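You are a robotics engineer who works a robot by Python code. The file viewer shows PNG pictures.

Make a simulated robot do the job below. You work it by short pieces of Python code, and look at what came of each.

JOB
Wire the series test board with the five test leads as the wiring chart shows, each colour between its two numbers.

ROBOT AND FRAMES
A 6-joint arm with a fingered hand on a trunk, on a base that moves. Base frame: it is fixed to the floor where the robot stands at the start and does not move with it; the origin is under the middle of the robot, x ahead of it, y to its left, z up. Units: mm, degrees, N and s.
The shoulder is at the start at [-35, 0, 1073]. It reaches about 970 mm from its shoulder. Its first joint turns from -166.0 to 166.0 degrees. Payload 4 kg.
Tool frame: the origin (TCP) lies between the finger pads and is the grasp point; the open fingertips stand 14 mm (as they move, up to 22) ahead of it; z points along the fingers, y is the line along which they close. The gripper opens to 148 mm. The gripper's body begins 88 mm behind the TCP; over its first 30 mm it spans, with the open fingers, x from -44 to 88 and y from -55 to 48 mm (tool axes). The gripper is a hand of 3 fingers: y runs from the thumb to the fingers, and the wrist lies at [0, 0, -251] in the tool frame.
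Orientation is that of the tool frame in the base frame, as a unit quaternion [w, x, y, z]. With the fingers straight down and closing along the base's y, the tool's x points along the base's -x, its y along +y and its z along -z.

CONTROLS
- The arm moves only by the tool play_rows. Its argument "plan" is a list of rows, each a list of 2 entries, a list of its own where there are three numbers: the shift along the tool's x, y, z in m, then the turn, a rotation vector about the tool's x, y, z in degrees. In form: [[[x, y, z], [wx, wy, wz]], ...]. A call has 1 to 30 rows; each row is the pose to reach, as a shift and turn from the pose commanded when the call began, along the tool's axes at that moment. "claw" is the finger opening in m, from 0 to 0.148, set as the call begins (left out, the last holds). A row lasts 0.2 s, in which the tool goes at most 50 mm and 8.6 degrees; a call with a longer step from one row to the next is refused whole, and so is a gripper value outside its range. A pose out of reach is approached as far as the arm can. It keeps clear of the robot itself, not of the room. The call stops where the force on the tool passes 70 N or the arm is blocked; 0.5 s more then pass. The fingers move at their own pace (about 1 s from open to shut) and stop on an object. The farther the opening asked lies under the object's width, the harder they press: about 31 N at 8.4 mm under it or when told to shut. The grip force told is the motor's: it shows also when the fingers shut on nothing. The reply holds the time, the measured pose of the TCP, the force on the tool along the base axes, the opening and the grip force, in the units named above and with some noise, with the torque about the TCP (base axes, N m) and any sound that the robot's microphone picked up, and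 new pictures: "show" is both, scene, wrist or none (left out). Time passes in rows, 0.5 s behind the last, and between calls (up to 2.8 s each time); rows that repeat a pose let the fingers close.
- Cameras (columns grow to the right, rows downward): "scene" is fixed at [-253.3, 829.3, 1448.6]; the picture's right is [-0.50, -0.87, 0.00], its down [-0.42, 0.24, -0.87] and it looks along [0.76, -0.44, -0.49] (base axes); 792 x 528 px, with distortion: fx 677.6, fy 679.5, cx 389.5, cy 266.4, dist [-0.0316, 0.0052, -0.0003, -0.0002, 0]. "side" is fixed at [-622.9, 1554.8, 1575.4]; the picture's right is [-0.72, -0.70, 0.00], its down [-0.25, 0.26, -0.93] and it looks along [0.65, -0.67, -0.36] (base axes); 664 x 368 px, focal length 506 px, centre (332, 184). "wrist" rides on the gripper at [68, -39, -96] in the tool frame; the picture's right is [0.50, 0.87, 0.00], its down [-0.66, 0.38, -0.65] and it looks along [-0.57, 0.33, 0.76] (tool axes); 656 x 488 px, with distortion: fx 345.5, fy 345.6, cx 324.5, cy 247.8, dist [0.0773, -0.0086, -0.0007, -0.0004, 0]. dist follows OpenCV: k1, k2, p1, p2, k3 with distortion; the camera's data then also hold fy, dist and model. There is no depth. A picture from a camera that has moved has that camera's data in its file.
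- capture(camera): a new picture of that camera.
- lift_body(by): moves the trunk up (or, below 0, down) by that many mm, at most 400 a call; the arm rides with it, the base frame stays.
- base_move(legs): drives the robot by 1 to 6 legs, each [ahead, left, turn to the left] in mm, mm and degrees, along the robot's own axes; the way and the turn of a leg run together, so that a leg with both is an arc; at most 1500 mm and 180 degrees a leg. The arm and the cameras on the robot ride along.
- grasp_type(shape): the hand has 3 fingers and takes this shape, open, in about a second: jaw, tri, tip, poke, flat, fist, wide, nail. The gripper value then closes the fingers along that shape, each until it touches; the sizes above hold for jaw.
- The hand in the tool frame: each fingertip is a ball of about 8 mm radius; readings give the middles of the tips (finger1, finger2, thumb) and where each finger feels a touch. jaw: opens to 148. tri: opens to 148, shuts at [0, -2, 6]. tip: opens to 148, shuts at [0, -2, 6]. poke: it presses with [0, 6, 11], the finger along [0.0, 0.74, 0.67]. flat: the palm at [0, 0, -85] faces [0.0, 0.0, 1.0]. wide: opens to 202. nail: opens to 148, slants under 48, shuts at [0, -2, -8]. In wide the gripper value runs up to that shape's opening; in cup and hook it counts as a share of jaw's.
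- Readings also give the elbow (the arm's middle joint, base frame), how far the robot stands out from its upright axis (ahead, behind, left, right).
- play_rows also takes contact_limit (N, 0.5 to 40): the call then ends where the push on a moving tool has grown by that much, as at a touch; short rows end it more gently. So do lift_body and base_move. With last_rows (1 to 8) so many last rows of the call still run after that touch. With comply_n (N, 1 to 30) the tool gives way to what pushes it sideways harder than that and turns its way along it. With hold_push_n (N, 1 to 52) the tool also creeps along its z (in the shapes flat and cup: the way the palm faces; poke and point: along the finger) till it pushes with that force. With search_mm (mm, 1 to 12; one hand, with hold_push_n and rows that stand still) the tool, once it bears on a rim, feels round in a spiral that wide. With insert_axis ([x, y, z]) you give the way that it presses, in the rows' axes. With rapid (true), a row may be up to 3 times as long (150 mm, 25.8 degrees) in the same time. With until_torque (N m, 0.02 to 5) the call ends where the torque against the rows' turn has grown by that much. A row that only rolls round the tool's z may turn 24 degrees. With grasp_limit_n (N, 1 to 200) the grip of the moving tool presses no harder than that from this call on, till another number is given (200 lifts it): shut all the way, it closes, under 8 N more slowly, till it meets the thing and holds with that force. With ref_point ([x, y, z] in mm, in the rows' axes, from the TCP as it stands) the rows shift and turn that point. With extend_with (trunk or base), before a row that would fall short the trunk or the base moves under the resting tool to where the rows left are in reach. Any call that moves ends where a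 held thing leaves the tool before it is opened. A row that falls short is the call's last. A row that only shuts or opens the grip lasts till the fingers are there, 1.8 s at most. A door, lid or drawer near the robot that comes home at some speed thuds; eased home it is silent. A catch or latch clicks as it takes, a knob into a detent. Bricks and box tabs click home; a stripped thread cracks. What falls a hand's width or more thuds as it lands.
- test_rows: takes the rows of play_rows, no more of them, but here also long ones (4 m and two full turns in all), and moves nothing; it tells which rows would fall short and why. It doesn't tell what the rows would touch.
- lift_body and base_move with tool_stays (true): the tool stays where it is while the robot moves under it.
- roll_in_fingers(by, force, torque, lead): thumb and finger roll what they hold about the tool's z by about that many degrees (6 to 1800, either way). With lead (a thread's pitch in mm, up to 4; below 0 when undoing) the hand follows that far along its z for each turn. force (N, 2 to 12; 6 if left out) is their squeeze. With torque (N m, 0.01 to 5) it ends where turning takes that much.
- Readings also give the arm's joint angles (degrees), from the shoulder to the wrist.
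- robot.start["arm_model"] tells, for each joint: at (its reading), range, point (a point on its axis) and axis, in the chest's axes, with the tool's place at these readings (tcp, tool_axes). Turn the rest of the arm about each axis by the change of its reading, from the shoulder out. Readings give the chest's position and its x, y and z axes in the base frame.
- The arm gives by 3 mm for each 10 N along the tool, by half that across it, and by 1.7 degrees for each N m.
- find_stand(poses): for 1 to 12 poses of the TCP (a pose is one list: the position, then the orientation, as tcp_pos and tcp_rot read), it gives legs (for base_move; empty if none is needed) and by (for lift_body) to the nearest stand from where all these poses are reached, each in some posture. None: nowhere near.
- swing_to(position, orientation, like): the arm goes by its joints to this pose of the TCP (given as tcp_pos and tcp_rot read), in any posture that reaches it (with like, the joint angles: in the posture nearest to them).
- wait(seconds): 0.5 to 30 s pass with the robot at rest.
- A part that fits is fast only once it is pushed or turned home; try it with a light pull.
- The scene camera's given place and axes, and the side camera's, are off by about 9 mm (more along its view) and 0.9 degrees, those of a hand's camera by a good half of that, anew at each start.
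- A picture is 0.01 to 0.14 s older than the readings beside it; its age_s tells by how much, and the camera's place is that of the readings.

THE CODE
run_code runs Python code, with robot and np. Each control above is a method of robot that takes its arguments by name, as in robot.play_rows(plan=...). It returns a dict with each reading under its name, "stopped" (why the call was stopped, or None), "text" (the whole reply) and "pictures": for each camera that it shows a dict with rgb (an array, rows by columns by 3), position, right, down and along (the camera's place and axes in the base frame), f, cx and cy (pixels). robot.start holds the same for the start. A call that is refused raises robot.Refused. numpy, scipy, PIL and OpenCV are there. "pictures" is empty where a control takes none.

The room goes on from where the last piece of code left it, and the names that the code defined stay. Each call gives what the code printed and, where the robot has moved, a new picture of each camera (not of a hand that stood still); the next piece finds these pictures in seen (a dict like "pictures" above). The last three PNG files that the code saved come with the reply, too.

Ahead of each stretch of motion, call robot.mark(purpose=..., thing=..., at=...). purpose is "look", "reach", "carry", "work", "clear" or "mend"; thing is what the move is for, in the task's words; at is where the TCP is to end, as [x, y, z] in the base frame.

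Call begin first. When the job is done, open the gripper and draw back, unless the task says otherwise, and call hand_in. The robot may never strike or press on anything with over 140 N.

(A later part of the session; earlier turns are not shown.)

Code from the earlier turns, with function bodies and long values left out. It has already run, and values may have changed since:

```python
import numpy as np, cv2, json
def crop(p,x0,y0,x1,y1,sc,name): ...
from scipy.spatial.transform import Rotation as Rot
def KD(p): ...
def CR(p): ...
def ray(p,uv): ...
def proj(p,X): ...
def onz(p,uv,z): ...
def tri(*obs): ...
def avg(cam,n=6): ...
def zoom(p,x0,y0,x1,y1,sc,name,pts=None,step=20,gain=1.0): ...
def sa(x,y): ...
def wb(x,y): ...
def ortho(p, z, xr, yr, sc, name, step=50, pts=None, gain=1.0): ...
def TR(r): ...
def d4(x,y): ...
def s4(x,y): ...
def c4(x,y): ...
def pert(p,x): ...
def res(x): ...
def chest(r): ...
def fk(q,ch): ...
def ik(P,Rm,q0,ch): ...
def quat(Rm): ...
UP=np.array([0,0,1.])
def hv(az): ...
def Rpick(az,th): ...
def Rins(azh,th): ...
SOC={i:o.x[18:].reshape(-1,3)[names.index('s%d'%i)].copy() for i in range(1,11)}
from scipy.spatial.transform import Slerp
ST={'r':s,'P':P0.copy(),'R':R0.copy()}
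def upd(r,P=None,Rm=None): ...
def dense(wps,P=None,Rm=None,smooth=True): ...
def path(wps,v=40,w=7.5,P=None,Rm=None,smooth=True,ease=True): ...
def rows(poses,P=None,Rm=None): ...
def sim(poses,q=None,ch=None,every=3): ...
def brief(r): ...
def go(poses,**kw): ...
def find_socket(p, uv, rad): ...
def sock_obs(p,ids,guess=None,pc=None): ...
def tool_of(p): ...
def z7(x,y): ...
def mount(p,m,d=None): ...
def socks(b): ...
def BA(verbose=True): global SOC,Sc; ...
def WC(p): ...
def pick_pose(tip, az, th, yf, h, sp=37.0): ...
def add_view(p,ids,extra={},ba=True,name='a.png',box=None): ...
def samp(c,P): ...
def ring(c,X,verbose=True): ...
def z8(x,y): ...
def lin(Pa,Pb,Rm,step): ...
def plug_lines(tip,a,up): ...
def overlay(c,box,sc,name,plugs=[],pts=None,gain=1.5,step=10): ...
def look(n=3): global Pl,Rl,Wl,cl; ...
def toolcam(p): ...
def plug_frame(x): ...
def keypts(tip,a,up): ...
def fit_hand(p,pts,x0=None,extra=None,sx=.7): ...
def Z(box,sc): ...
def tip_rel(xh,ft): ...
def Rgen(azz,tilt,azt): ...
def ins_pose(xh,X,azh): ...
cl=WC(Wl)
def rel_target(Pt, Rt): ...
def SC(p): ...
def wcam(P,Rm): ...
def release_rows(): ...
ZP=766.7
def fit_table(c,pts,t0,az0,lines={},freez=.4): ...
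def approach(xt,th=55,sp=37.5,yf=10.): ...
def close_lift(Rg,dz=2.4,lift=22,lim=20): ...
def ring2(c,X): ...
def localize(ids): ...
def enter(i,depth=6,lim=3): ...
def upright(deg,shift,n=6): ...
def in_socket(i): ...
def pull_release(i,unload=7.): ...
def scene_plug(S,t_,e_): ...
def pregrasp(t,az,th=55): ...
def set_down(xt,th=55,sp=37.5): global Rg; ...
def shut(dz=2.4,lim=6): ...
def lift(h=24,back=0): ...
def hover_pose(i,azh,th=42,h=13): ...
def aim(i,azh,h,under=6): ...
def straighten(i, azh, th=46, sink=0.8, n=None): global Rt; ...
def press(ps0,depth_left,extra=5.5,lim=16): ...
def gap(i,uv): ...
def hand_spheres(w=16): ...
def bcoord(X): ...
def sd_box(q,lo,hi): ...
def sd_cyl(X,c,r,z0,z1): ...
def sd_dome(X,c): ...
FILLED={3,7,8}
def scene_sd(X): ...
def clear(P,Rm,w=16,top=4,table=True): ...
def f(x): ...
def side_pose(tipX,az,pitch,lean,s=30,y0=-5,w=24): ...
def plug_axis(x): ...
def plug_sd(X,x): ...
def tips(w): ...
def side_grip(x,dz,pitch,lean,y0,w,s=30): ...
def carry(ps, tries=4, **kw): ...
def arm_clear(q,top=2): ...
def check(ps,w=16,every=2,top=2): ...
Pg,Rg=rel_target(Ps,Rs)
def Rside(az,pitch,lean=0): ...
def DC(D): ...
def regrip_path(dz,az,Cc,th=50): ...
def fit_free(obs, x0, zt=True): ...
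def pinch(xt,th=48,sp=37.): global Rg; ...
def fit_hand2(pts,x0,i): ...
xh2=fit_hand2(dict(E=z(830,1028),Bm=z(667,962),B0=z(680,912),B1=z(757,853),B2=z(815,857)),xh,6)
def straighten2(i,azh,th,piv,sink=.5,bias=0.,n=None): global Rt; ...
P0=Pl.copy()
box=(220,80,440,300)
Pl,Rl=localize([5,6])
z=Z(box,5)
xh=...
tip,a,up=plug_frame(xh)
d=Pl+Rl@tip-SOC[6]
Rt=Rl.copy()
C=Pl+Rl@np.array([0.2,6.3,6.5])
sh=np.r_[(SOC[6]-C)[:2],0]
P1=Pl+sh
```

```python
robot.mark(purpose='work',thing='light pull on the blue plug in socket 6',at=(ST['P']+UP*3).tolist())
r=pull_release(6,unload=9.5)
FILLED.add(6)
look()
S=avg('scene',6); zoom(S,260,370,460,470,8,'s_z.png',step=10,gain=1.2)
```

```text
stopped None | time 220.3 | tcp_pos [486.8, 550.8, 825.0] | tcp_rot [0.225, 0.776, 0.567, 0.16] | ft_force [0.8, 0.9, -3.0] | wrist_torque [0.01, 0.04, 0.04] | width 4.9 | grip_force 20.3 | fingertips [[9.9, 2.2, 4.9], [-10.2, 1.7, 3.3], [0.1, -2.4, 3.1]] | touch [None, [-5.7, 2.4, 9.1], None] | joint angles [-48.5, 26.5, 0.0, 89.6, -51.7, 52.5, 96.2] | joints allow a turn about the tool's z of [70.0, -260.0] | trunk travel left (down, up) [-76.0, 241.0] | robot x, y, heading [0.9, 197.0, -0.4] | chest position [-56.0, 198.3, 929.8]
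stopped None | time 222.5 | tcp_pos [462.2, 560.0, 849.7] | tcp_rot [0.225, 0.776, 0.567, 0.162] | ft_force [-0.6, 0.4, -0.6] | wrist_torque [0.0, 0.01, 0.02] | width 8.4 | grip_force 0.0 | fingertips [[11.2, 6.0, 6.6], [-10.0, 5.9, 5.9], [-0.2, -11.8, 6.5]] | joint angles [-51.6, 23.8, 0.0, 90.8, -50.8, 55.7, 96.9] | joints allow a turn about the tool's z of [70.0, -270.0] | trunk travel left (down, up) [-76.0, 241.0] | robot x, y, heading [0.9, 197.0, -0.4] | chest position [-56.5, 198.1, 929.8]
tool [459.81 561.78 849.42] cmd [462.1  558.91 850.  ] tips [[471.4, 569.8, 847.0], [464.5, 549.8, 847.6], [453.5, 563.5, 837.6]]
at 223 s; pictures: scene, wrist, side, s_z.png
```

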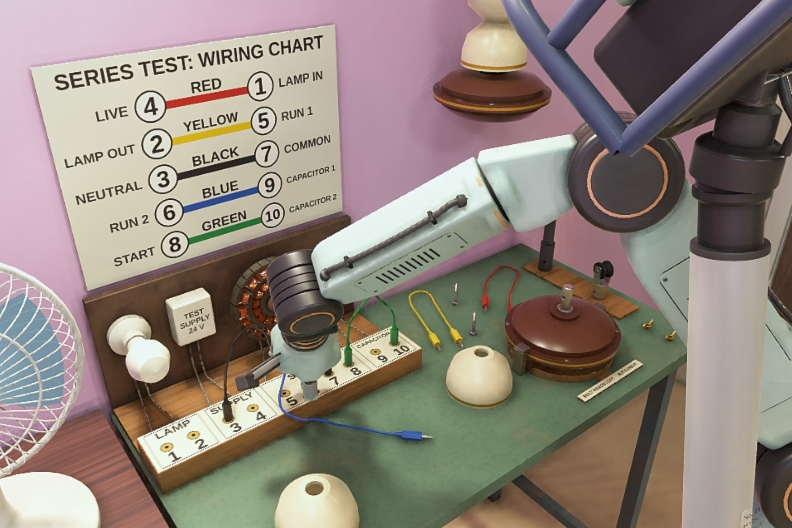

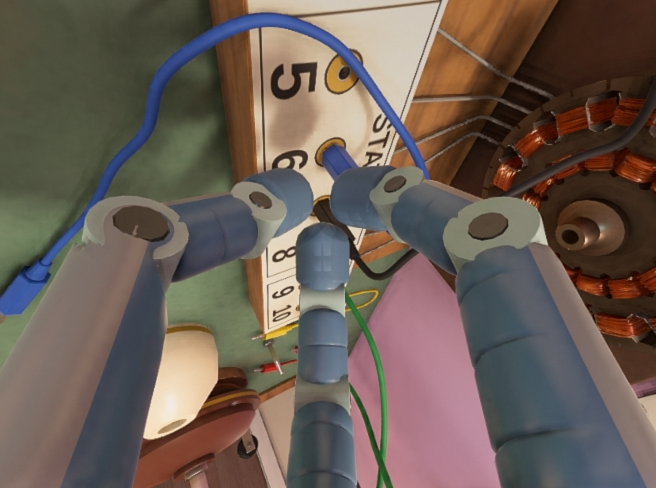

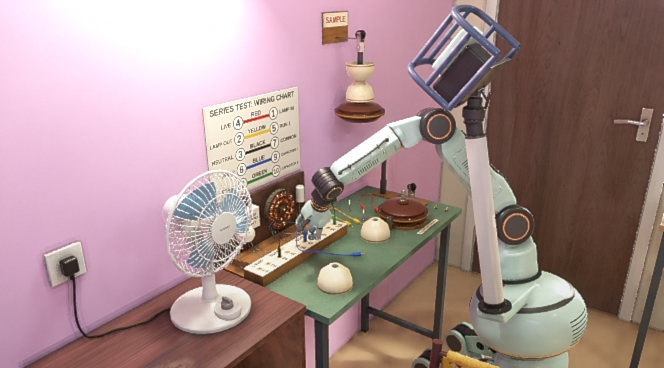

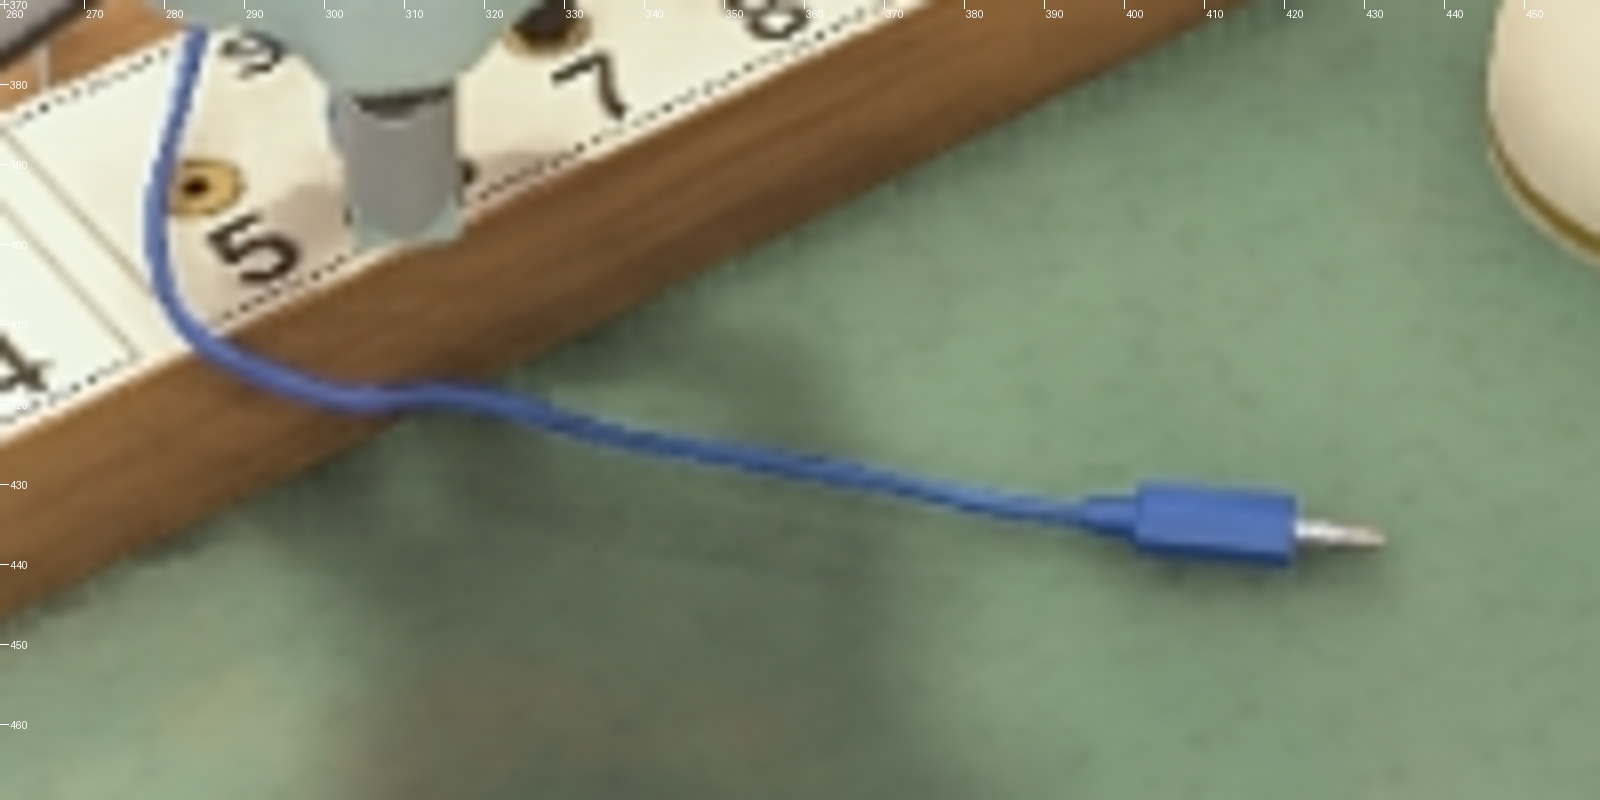

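```python
t,az=scene_plug(S,(432.7,436.3),(394.5,433.3))
Pp,Rq=pregrasp(t,az,46)
sl=Slerp([0,1],Rot.from_matrix(np.array([ST['R'],Rq])))
wps=[(np.array([425,545,858.]),sl(.25).as_matrix()),(Pp+[6,14,22],sl(.78).as_matrix()),(Pp,Rq)]
ps=path(wps,v=22,w=7.5); o=check(ps,w=22,every=3)
ok=min(clear(p_,r_,w=22,top=1)[0][0] for p_,r_ in ps); print(ok,max(q[5] for q,_ in o))
if ok>10 and max(q[5] for q,_ in o)<114.5:
    robot.mark(purpose='reach',thing='second plug of the blue test lead',at=pick_pose(t,az,48,8,8,37.5)[0].tolist())
    r=go(ps,claw=0.022)
    look()
    box=(240,60,440,260); overlay(cl,box,6,'w.png',plugs=[(t,hv(az),UP)])
```

```text
tip [335.55 426.4  766.7 ] end [367.62 470.54 766.7 ] az -126.0 len 54.6
0 [458. 558. 851.] [-51.  23.  91. -49.  56.  93.] dq4 [(16.7, 'plug6', 'f1'), (27.4, 'plate', 'th')] [(188, 'dome2', 'fore')] 
3 [430. 547. 857.] [-49.  22.  87. -32.  63.  65.] dq10 [(41.9, 'plug6', 'f1'), (43.1, 'plate', 'f1')] [(208, 'lamp', 'fore')] 
6 [409. 527. 850.] [-46.  26.  80. -20.  74.  40.] dq8 [(48.3, 'plate', 'f1'), (61.0, 'plug7', 'f2')] [(181, 'stator', 'fore')] 
9 [391. 505. 840.] [-43.  31.  73. -15.  88.  20.] dq6 [(58.0, 'plate', 'f2'), (58.6, 'plug7', 'f2')] [(139, 'stator', 'fore')] 
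12 [377. 487. 827.] [-42.  39.  65. -15. 102.   3.] dq6 [(47.2, 'plate', 'f2'), (51.7, 'plug7', 'f2')] [(90, 'stator', 'fore')] 
15 [373. 477. 812.] [-42.  46.  59. -16. 111.  -9.] dq2 [(26.2, 'plate', 'f2'), (36.9, 'plug6', 'palm')] [(56, 'stator', 'fore')] 
16.7 110.54431319940478
stopped None | time 226.1 | tcp_pos [372.5, 477.5, 811.6] | tcp_rot [-0.12, 0.284, 0.877, -0.37] | ft_force [-0.6, 0.4, -0.6] | wrist_torque [-0.04, -0.02, 0.02] | width 21.8 | grip_force 0.1 | fingertips [[15.7, 8.6, 5.8], [-16.0, 9.0, 5.5], [-0.2, -18.7, 6.3]] | joint angles [-41.8, 46.0, 0.0, 59.4, -16.4, 110.2, -8.7] | joints allow a turn about the tool's z of [180.0, -160.0] | trunk travel left (down, up) [-76.0, 241.0] | robot x, y, heading [0.9, 197.0, -0.4] | chest position [-56.5, 198.0, 929.8]
tool [371.96 478.98 812.38] cmd [372.56 477.33 812.25] tips [[360.3, 489.7, 802.2], [386.3, 471.5, 802.1], [361.8, 464.6, 821.4]]
at 226 s; pictures: scene, wrist, side, w.png
```

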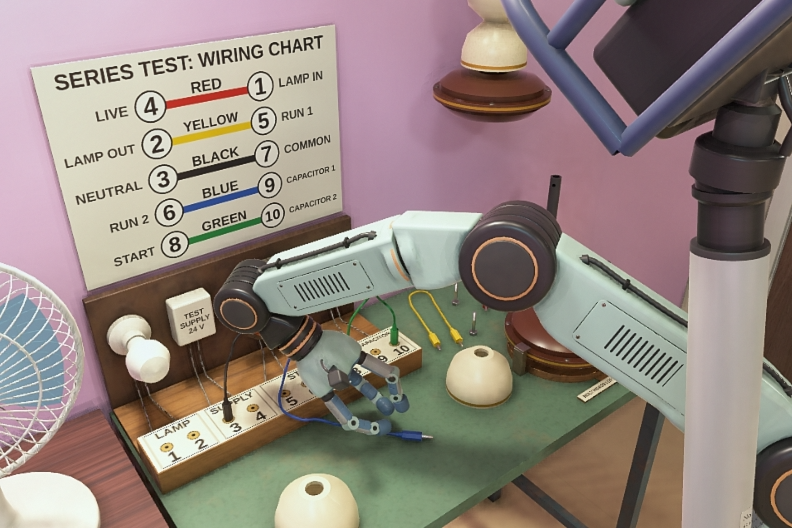

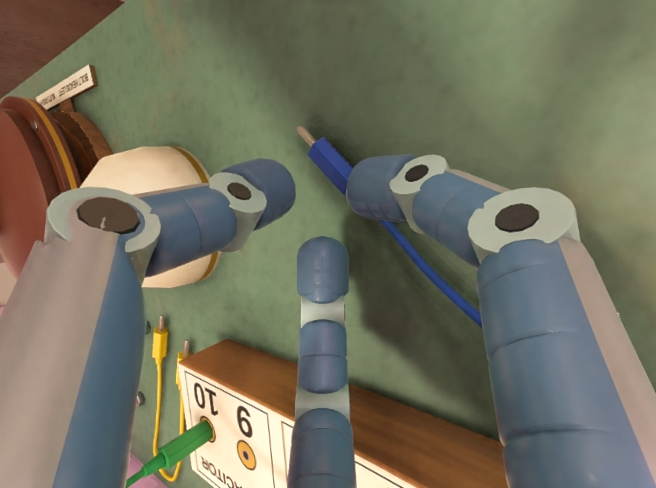

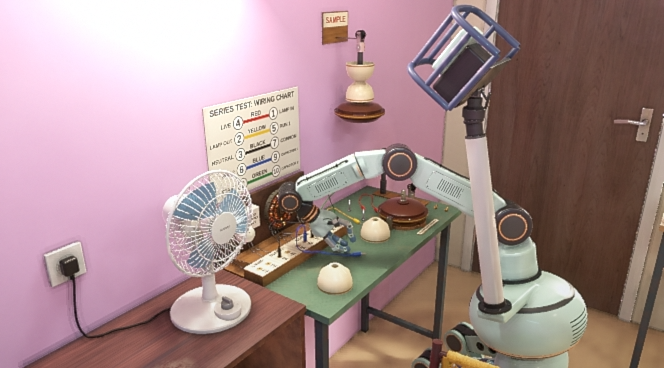

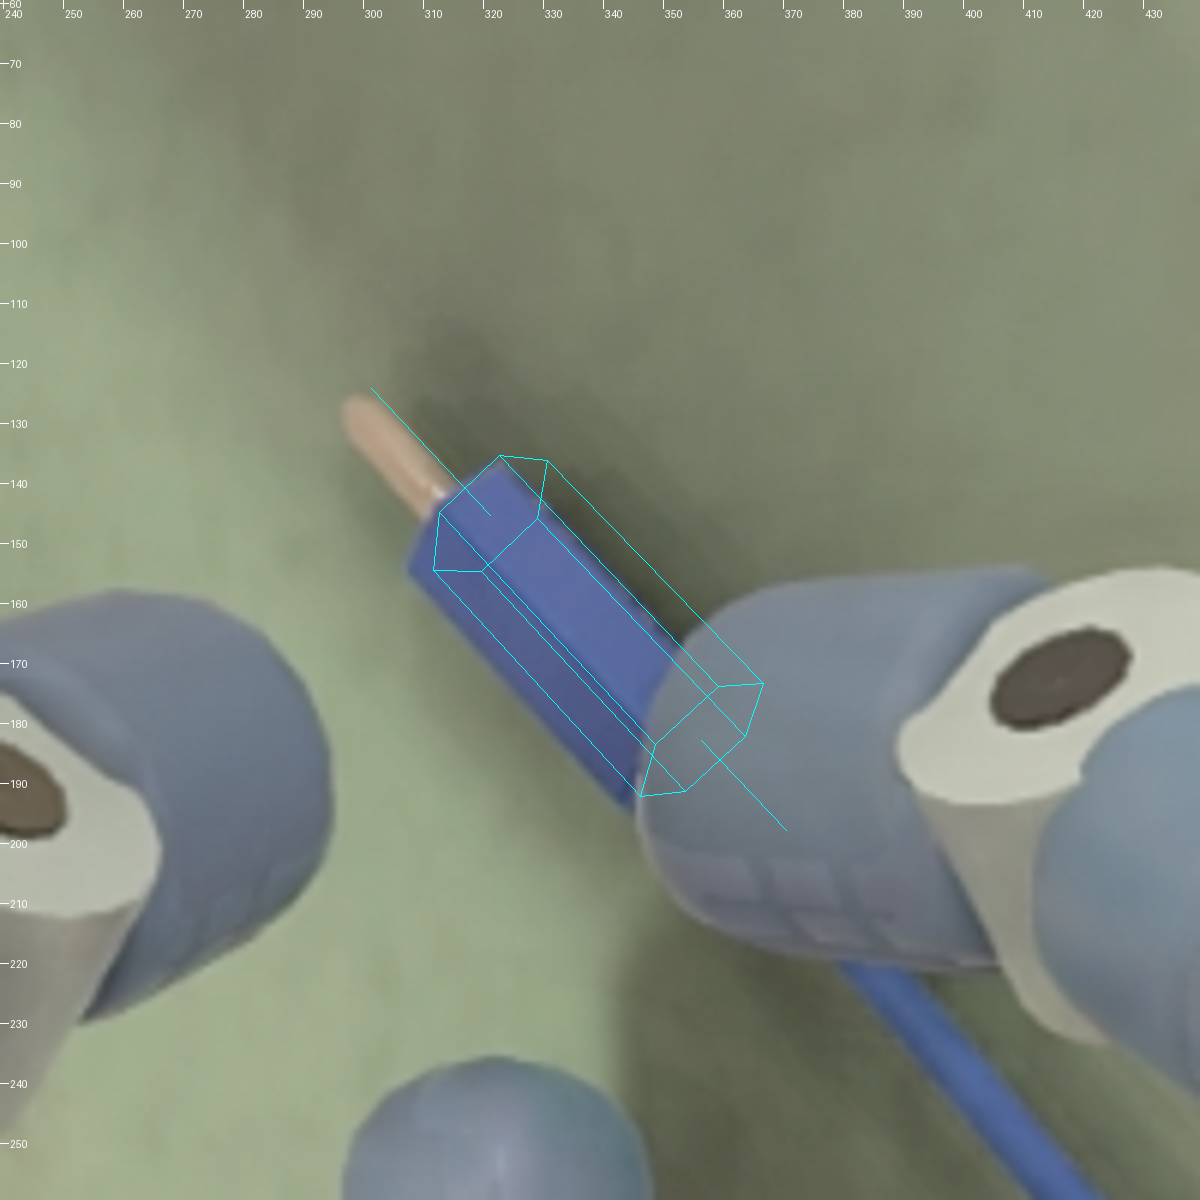

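```python
z=Z(box,6)
best=None
for pts in(dict(T=z(360,413),Fm=z(407,570),F0=z(437,505),F1=z(500,460)),dict(T=z(360,413),F0=z(407,570),F1=z(437,505),F2=z(500,460))):
    xt,fr=fit_table(cl,pts,t,az)
print(proj(cl,[keypts(*fr)[k] for k in('Fm','F0','F1','F2')]))
```

```text
table fit [ 336.99  424.97  766.78 -125.78   18.37] res [ 1.4  0.5  0.4 -0.6 -0.8 -0.4 -0.8  0.5  0.2  0.1  1.8]
table fit [ 337.1   424.81  766.78 -126.1   -37.57] res [ 1.   0.9 -0.3 -1.  -0.3 -1.  -0.2  1.   0.2 -0.  -3.8]
[[312.51 158.04]
 [307.13 153.9 ]
 [312.13 143.08]
 [322.71 136.79]]
at 226 s; pictures: none, as the robot has not moved
```

```python
xt=np.array([337.05,424.9,ZP,-126.])
Pg_,Rg_=pick_pose(xt[:3],xt[3],50,8,8,37.5); print(clear(Pg_,Rg_,w=17)); print(ik(Pg_+UP*20,Rg_,np.array(ST['r']['joint angles']),chest(ST['r'])))
r=pinch(xt,50,37.5)
ft=look()
Wc_=Wl
r=shut(2.6)
robot.mark(purpose='carry',thing='blue plug to socket 9',at=hover_pose(9,178)[0].tolist())
r=lift(18,0)
look(); zoom(Wl,240,100,440,300,5,'w.png',gain=1.4,step=10)
```

```text
[(21.3, 'plate', 'palm'), (31.9, 'plug6', 'neck'), (42.6, 'plug7', 'palm'), (51.4, 'stator', 'wrist')]
(array([-40.88,  45.57,   0.  ,  65.02, -17.12, 109.33,  -8.2 ]), 2.1054907372899465e-13)
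stopped None | time 227.7 | tcp_pos [361.1, 454.8, 779.6] | tcp_rot [-0.128, 0.281, 0.862, -0.403] | ft_force [0.7, -0.2, -0.3] | wrist_torque [-0.02, 0.0, 0.01] | width 19.0 | grip_force 0.0 | fingertips [[13.9, 8.8, 6.0], [-14.9, 9.5, 5.2], [0.5, -16.7, 6.8]] | joint angles [-40.6, 47.1, 0.0, 65.1, -17.4, 107.8, -7.8] | joints allow a turn about the tool's z of [180.0, -160.0] | trunk travel left (down, up) [-76.0, 241.0] | robot x, y, heading [0.9, 197.0, -0.4] | chest position [-56.5, 198.0, 929.8]
stopped stopped in row 7: the force on the tool changed by as much as was asked; the commanded pose now lies on the row's line, as far along as the tool got | time 229.6 | tcp_pos [360.0, 455.1, 778.2] | tcp_rot [-0.128, 0.281, 0.862, -0.402] | ft_force [0.5, -0.4, 1.2] | wrist_torque [0.0, 0.0, -0.04] | width 18.1 | grip_force 0.1 | fingertips [[14.0, 9.1, 6.2], [-14.4, 7.7, 5.4], [0.5, -16.7, 6.8]] | touch [[17.6, 14.3, 11.0], [-16.8, 15.0, 11.1], None] | joint angles [-40.7, 47.3, 0.0, 65.0, -17.4, 107.6, -7.7] | joints allow a turn about the tool's z of [180.0, -160.0] | trunk travel left (down, up) [-76.0, 241.0] | robot x, y, heading [0.9, 197.0, -0.4] | chest position [-56.5, 197.9, 929.8] | stopped in row 7 the force on the tool changed by as much as was asked; the commanded pose now lies on the row's line, as far along as the tool got
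tool [358.24 455.   778.47] cmd [360.  455.1 778.2] tips [[347.6, 464.1, 767.4], [370.4, 447.2, 769.2], [348.4, 442.4, 786.9]]
stopped None | time 231.9 | tcp_pos [358.7, 454.3, 776.9] | tcp_rot [-0.128, 0.282, 0.861, -0.403] | ft_force [-0.3, -1.1, 3.9] | mean force [0.18, -0.14, 4.13] | wrist_torque [0.02, 0.01, 0.0] | width 5.9 | grip_force 5.8 | fingertips [[9.6, 3.3, 5.1], [-10.0, 3.2, 5.3], [0.0, -5.5, 4.5]] | touch [[5.1, 3.7, 6.7], [-4.9, 3.3, 6.3], None] | joint angles [-40.6, 47.4, 0.0, 65.2, -17.4, 107.4, -7.6] | joints allow a turn about the tool's z of [180.0, -160.0] | trunk travel left (down, up) [-76.0, 241.0] | robot x, y, heading [0.9, 197.0, -0.4] | chest position [-56.3, 197.5, 928.7]
stopped stopped in row 4: the held thing left the tool; the commanded pose is now the measured one | time 233.1 | tcp_pos [359.0, 454.7, 779.5] | tcp_rot [-0.128, 0.28, 0.862, -0.403] | ft_force [0.1, 0.2, 0.2] | wrist_torque [0.02, -0.01, 0.0] | width 5.8 | grip_force 5.9 | fingertips [[9.7, 4.5, 4.4], [-9.4, 3.9, 4.6], [0.0, -5.5, 4.5]] | touch [[4.9, 3.6, 7.1], [-5.0, 4.1, 6.4], None] | joint angles [-40.7, 47.1, 0.0, 65.2, -17.4, 107.7, -7.7] | joints allow a turn about the tool's z of [180.0, -160.0] | trunk travel left (down, up) [-76.0, 241.0] | robot x, y, heading [0.9, 197.0, -0.4] | chest position [-56.2, 197.6, 928.7] | stopped in row 4 the held thing left the tool; the commanded pose is now the measured one
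tool [359.8  455.08 780.28] cmd [359.  454.7 779.5] tips [[351.7, 460.4, 773.9], [366.8, 448.7, 774.4], [355.7, 449.4, 781.6]]
at 233 s; pictures: scene, wrist, side, w.png
```

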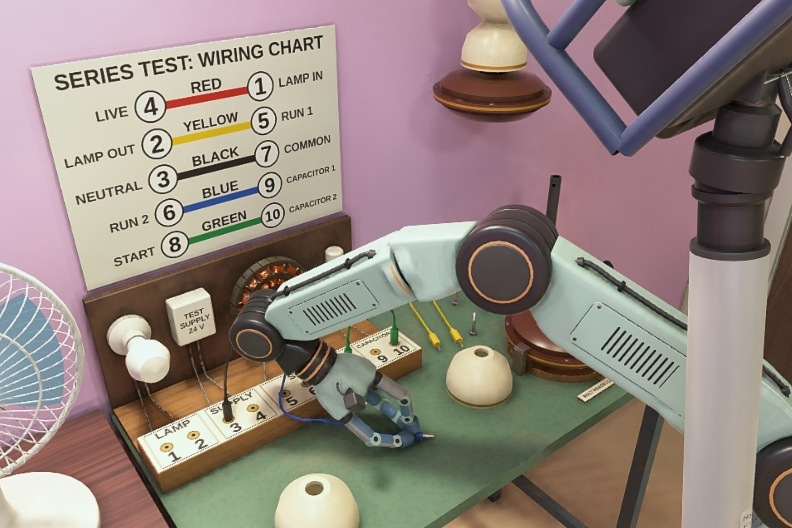

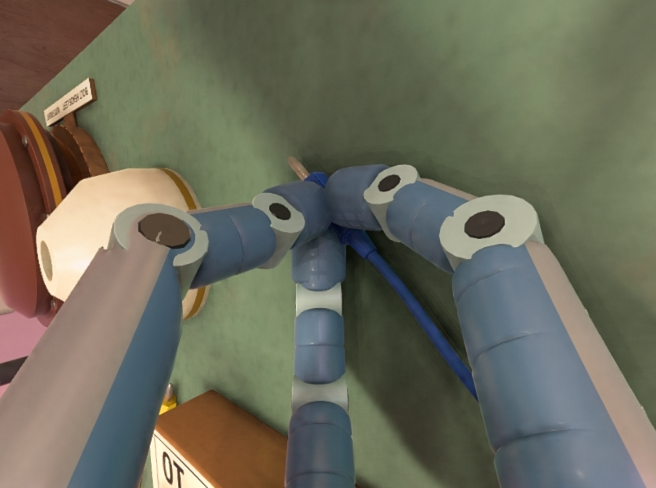

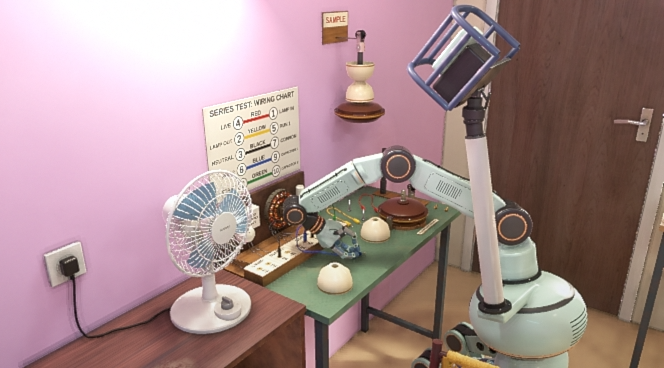

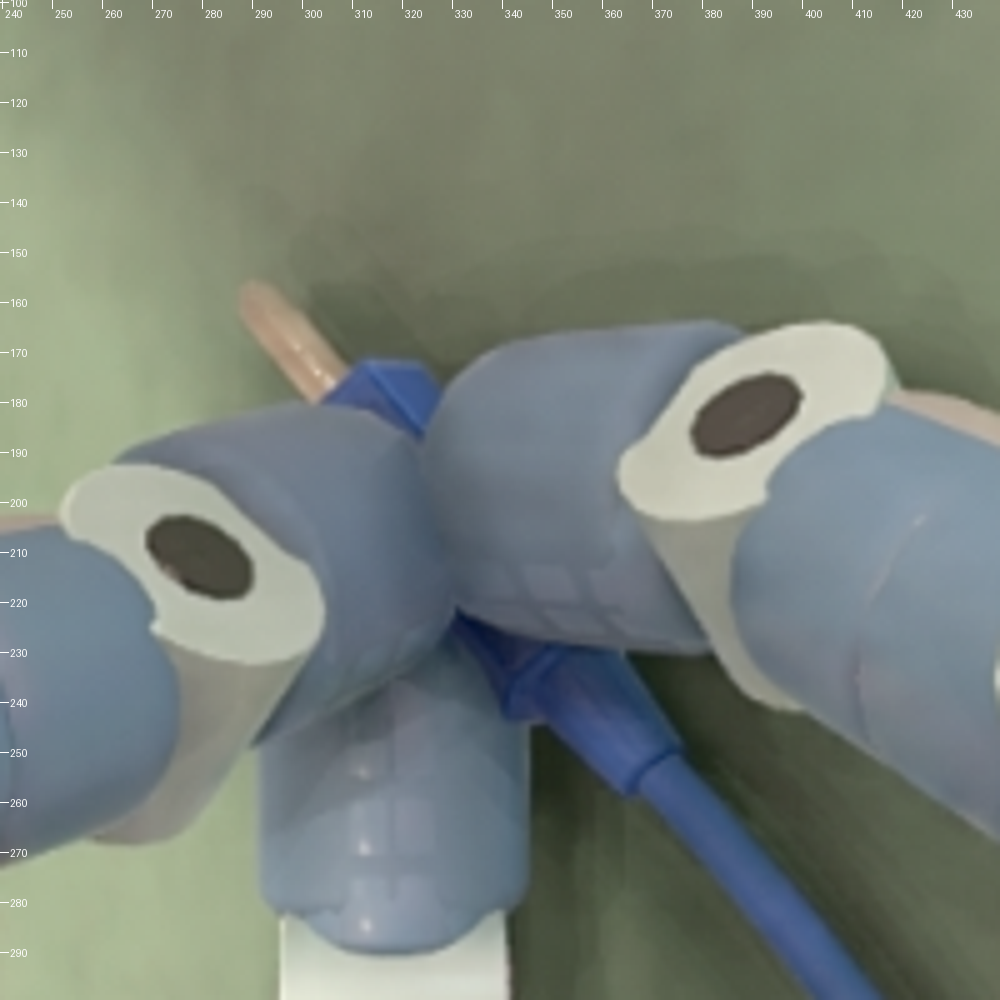

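```python
def held(r): 
    f=np.array(r['fingertips']); return f[0,0]-f[1,0]>16.5
ST['R']=Rg; P0=ST['P'].copy()
Ph,Rh=hover_pose(9,177,th=44,h=13)
sl=Slerp([0,1],Rot.from_matrix(np.array([Rg,Rh])))
wps=[(P0+[0,0,22],sl(.06).as_matrix()),(np.array([388,445,842.]),sl(.42).as_matrix()),(np.array([455,428,866.]),sl(.85).as_matrix()),(Ph,Rh)]
ps=path(wps,v=18,w=5.5); o=check(ps,w=5,every=4)
robot.mark(purpose='carry',thing='blue plug to socket 9',at=Ph.tolist())
ps=[(P0+UP*1.5,Rg)]+ps
r=go(ps[:4])
if held(r) and not r.get('stopped'): r=go(ps[4:])
look(); box=(220,80,440,300); zoom(Wl,*box,5,'w.png',gain=1.4,step=10)
```

```text
0 [359. 455. 786.] [-41.  46.  66. -17. 107.  -7.] dq1 [(27.3, 'plate', 'palm'), (39.1, 'plug6', 'neck')] [(60, 'stator', 'fore')] 
4 [370. 451. 817.] [-40.  32.  78. -16.  92.   4.] dq4 [(52.7, 'plate', 'f2'), (64.4, 'plug7', 'palm')] [(111, 'stator', 'fore')] 
8 [387. 445. 839.] [-40.  20.  91. -19.  74.  17.] dq4 [(71.8, 'plate', 'f2'), (79.0, 'plug8', 'f2')] [(176, 'stator', 'fore')] 
12 [416. 438. 852.] [-39.  11. 102. -27.  56.  34.] dq5 [(59.0, 'plate', 'f1'), (76.4, 'plug8', 'f1')] [(222, 'stator', 'fore')] 
16 [447. 430. 863.] [-39.   6. 113. -47.  40.  62.] dq9 [(52.0, 'plate', 'f1'), (52.3, 'plug8', 'f1')] [(238, 'dome1', 'fore')] 
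20 [494. 425. 851.] [-37.   9. 119. -87.  33. 110.] dq11 [(21.5, 'plug10', 'f2'), (25.9, 'plug8', 'f1')] [(189, 'dome1', 'fore')] 
21 [500. 424. 849.] [-37.  10. 119. -91.  33. 115.] dq5 [(17.9, 'plug10', 'f2'), (24.6, 'plug8', 'f1')] [(183, 'dome1', 'fore')] 
stopped None | time 234.3 | tcp_pos [363.3, 453.3, 807.9] | tcp_rot [-0.084, 0.339, 0.872, -0.342] | ft_force [0.7, -0.6, 0.0] | wrist_torque [0.0, -0.01, 0.03] | width 5.7 | grip_force 5.9 | fingertips [[9.7, 4.5, 4.4], [-9.4, 3.9, 4.6], [0.0, -5.5, 4.5]] | touch [[4.8, 4.3, 7.3], [-5.1, 4.0, 6.7], None] | joint angles [-40.6, 38.7, 0.0, 72.1, -16.5, 100.3, -1.4] | joints allow a turn about the tool's z of [170.0, -170.0] | trunk travel left (down, up) [-76.0, 241.0] | robot x, y, heading [0.9, 197.0, -0.4] | chest position [-56.1, 197.6, 928.7]
stopped None | time 238.4 | tcp_pos [499.2, 425.3, 849.7] | tcp_rot [0.285, 0.665, 0.636, 0.271] | ft_force [-0.6, 0.1, -0.8] | wrist_torque [0.0, 0.0, 0.01] | width 5.7 | grip_force 6.4 | fingertips [[9.7, 4.5, 4.4], [-9.4, 3.9, 4.6], [0.0, -5.5, 4.5]] | touch [[5.1, 3.3, 7.2], [-4.9, 3.7, 7.9], None] | joint angles [-37.0, 9.4, 0.0, 119.2, -91.9, 32.9, 115.4] | joints allow a turn about the tool's z of [50.0, -290.0] | trunk travel left (down, up) [-76.0, 241.0] | robot x, y, heading [0.9, 197.0, -0.4] | chest position [-56.1, 197.7, 928.7]
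tool [499.15 425.71 849.22] cmd [499.63 424.39 848.79] tips [[505.9, 435.1, 849.4], [504.7, 416.0, 848.9], [498.6, 425.7, 842.1]]
at 238 s; pictures: scene, wrist, side, w.png
```

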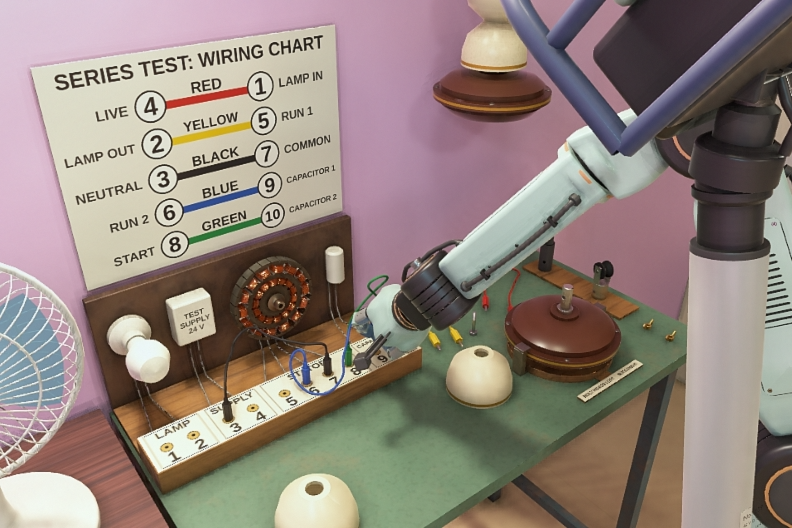

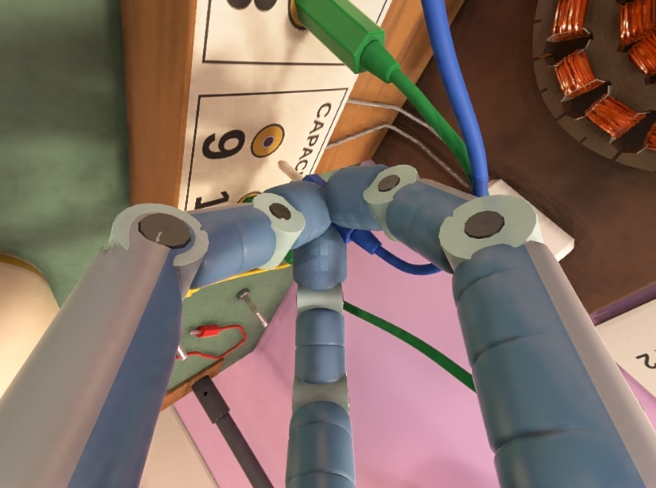

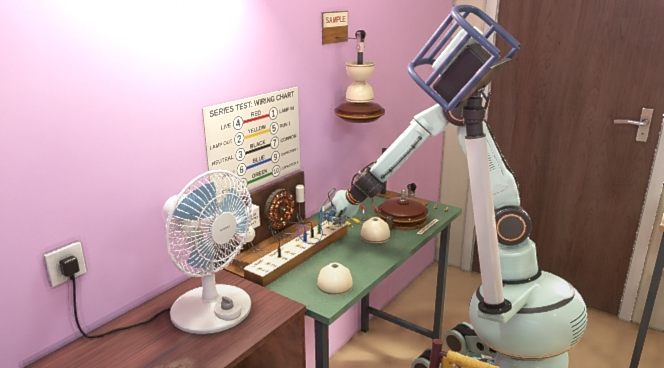

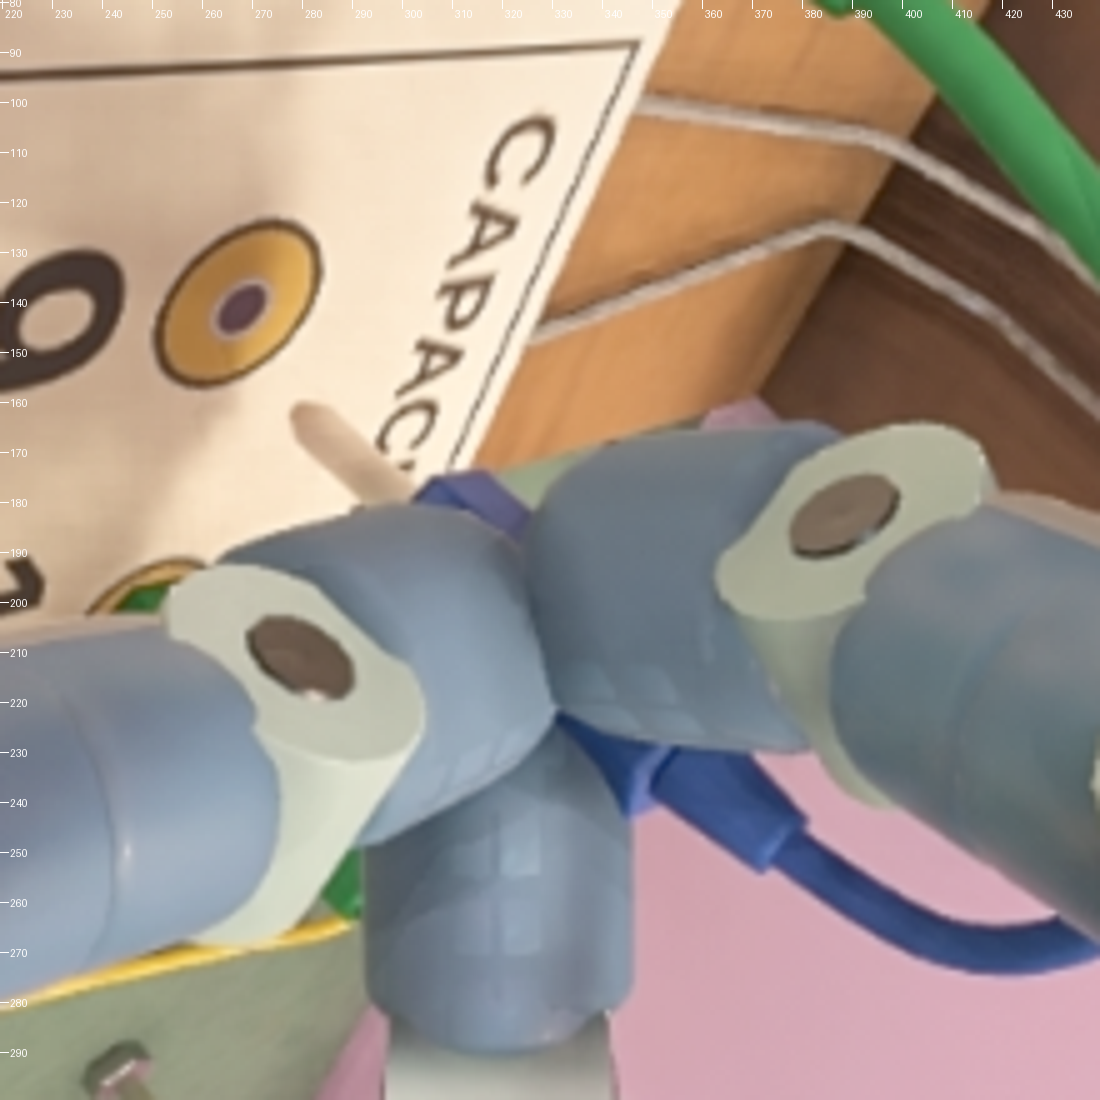

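```python
z=Z(box,5)
xh=fit_hand(Wl,dict(T=z(310,422),F1=z(437,478),F2=z(484,469),E=z(787,846),Bm=z(627,815),B0=z(632,770)),x0=np.array([0,8,9,42,0,0.]))
tip_rel(xh,ST['r']['fingertips'])
Pl,Rl=localize([9,8]); tip,a,up=plug_frame(xh); print(Pl+Rl@tip-SOC[9],Rl@a)
ST['P'],ST['R']=Pl.copy(),Rl
Pa,Ra=aim(9,177,4.5,under=2)
ps=path([(Pa,Ra)],v=4,w=2.5); print(len(ps),clear(Pa,Ra,w=5)); print(clear(*aim(9,177,-16.4,under=0),w=5))
r=go(ps)
look(); zoom(Wl,*box,5,'w.png',gain=1.4,step=10)
```

```text
x [-0.09  8.33  9.75 41.43  4.91 -1.58] sd [0.48 0.34 0.82 0.86 0.56 1.76] tip [ -3.17 -18.56  33.49] res [ 0.2  0.  -0.6 -0.3  0.6  0.  -0.8 -0.9 -0.7  0.5  1.3  0.7  0.3  1.6 -0.2]
behind tip 37.5 lat -9.9 up 6.3 dist 11.7
behind tip 35.3 lat 9.1 up 7.0 dist 11.5
behind tip 29.1 lat -1.0 up 13.1 dist 13.1
9 d [ 0.29 -0.88] r 8.46 n 71; 8 d [ 0.34 -1.24] r 8.56 n 20; 
shift [-1.07  1.48  0.76  0.01  0.01 -0.03  8.54] sd [0.39 0.3  0.39]
[-3.47 -0.3  12.29] [-0.04 -0.09 -1.  ]
5 [(14.4, 'plug10', 'f2'), (20.9, 'plate', 'th'), (23.2, 'plug8', 'f1'), (55.1, 'plug7', 'f1')]
[(-0.5, 'plate', 'th'), (11.6, 'plug10', 'f2'), (14.9, 'plug8', 'f1'), (45.3, 'plug7', 'f1')]
stopped None | time 239.8 | tcp_pos [502.6, 421.1, 842.4] | tcp_rot [0.261, 0.68, 0.616, 0.3] | ft_force [0.8, 0.3, -0.2] | wrist_torque [-0.01, -0.03, -0.01] | width 5.7 | grip_force 5.9 | fingertips [[9.7, 4.5, 4.4], [-9.4, 3.9, 4.6], [0.0, -5.5, 4.5]] | touch [[5.6, 3.3, 7.4], [-4.5, 2.9, 7.6], None] | joint angles [-34.8, 9.4, 0.0, 121.0, -99.9, 29.3, 126.3] | joints allow a turn about the tool's z of [40.0, -300.0] | trunk travel left (down, up) [-76.0, 241.0] | robot x, y, heading [0.9, 197.0, -0.4] | chest position [-56.2, 197.6, 928.7]
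tool [503.22 422.53 841.75] cmd [501.14 424.38 842.22] tips [[510.1, 431.8, 842.8], [508.7, 412.8, 840.6], [502.7, 423.2, 834.7]]
at 240 s; pictures: scene, wrist, side, w.png
```

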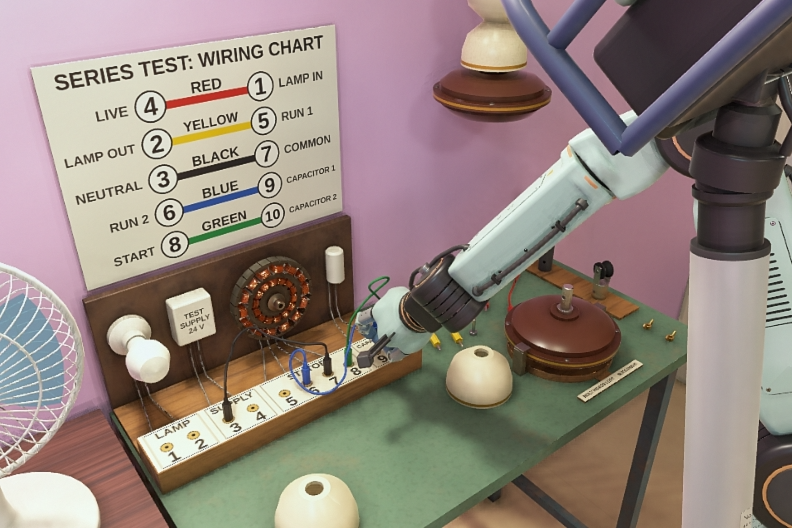

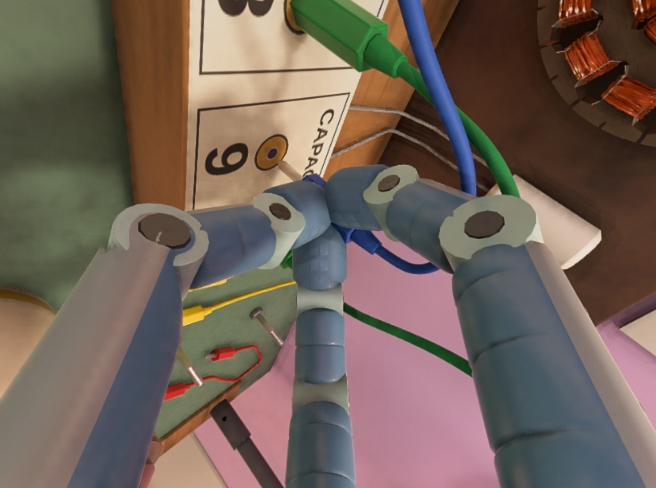

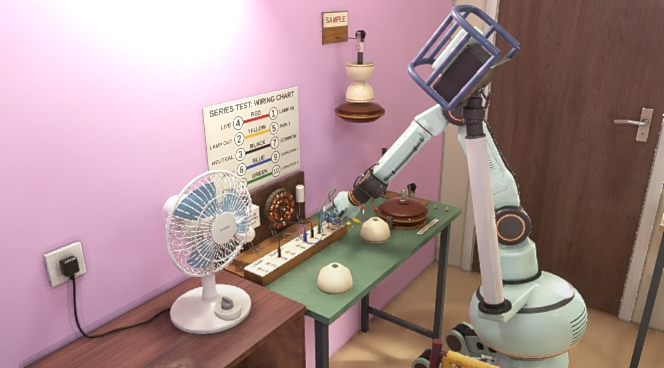

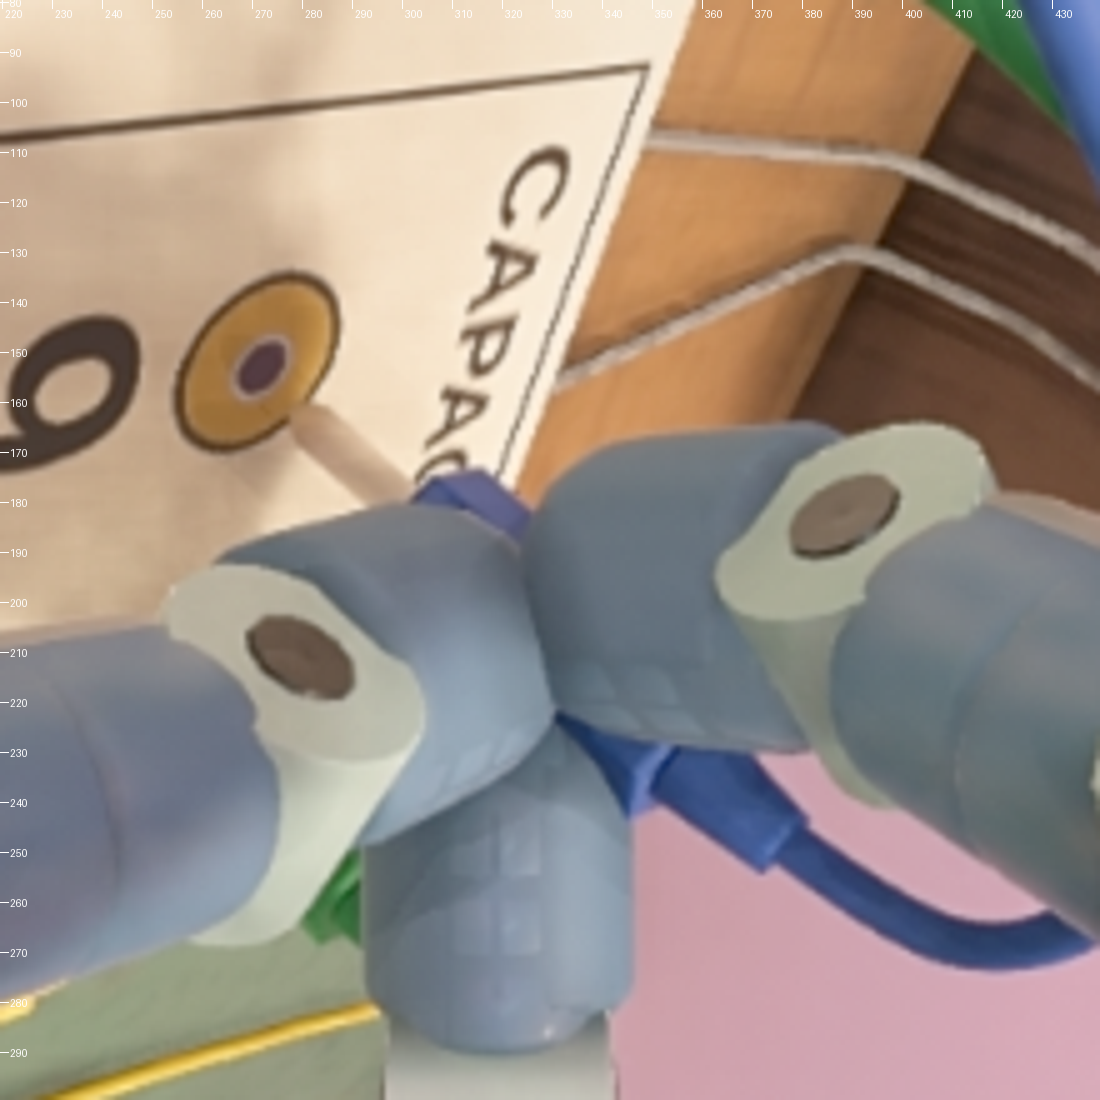

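```python
Pc_=ST['P'].copy()
Pl,Rl=localize([9,8]); print(Pl,Pc_); tip,a,up=plug_frame(xh); print(Pl+Rl@tip-SOC[9],Rl@a)
ST['P'],ST['R']=Pl.copy(),Rl
robot.mark(purpose='work',thing='blue plug into socket 9',at=(Pl-UP*21).tolist())
r=enter(9,depth=5.5,lim=3)
look(); zoom(Wl,*box,5,'w.png',gain=1.4,step=10)
```

```text
9 d [ 0.94 -0.52] r 8.44 n 68; 8 d [ 1.13 -1.02] r 8.57 n 23; 
shift [-2.06  1.25  0.95 -0.    0.   -0.    8.54] sd [0.37 0.28 0.37]
[501.15 423.78 842.71] [501.14 424.38 842.22]
[ 0.02 -0.69  5.  ] [-0.03  0.   -1.  ]
stopped None | time 242.0 | tcp_pos [502.9, 421.7, 833.0] | tcp_rot [0.261, 0.68, 0.616, 0.3] | ft_force [-0.8, 1.0, 2.0] | wrist_torque [-0.03, -0.05, -0.02] | width 5.7 | grip_force 5.9 | fingertips [[9.7, 4.5, 4.4], [-9.5, 4.5, 4.3], [0.0, -5.5, 4.5]] | touch [[5.7, 5.5, 8.4], [-5.0, 5.7, 8.3], None] | joint angles [-34.7, 10.6, 0.0, 121.4, -102.8, 29.5, 129.5] | joints allow a turn about the tool's z of [40.0, -300.0] | trunk travel left (down, up) [-76.0, 241.0] | robot x, y, heading [0.9, 197.0, -0.4] | chest position [-56.3, 197.6, 928.8]
tool [500.92 421.85 832.49] cmd [501.13 424.46 832.21] tips [[507.8, 431.1, 833.6], [506.5, 412.0, 832.0], [500.5, 422.5, 825.4]]
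at 242 s; pictures: scene, wrist, side, w.png
```

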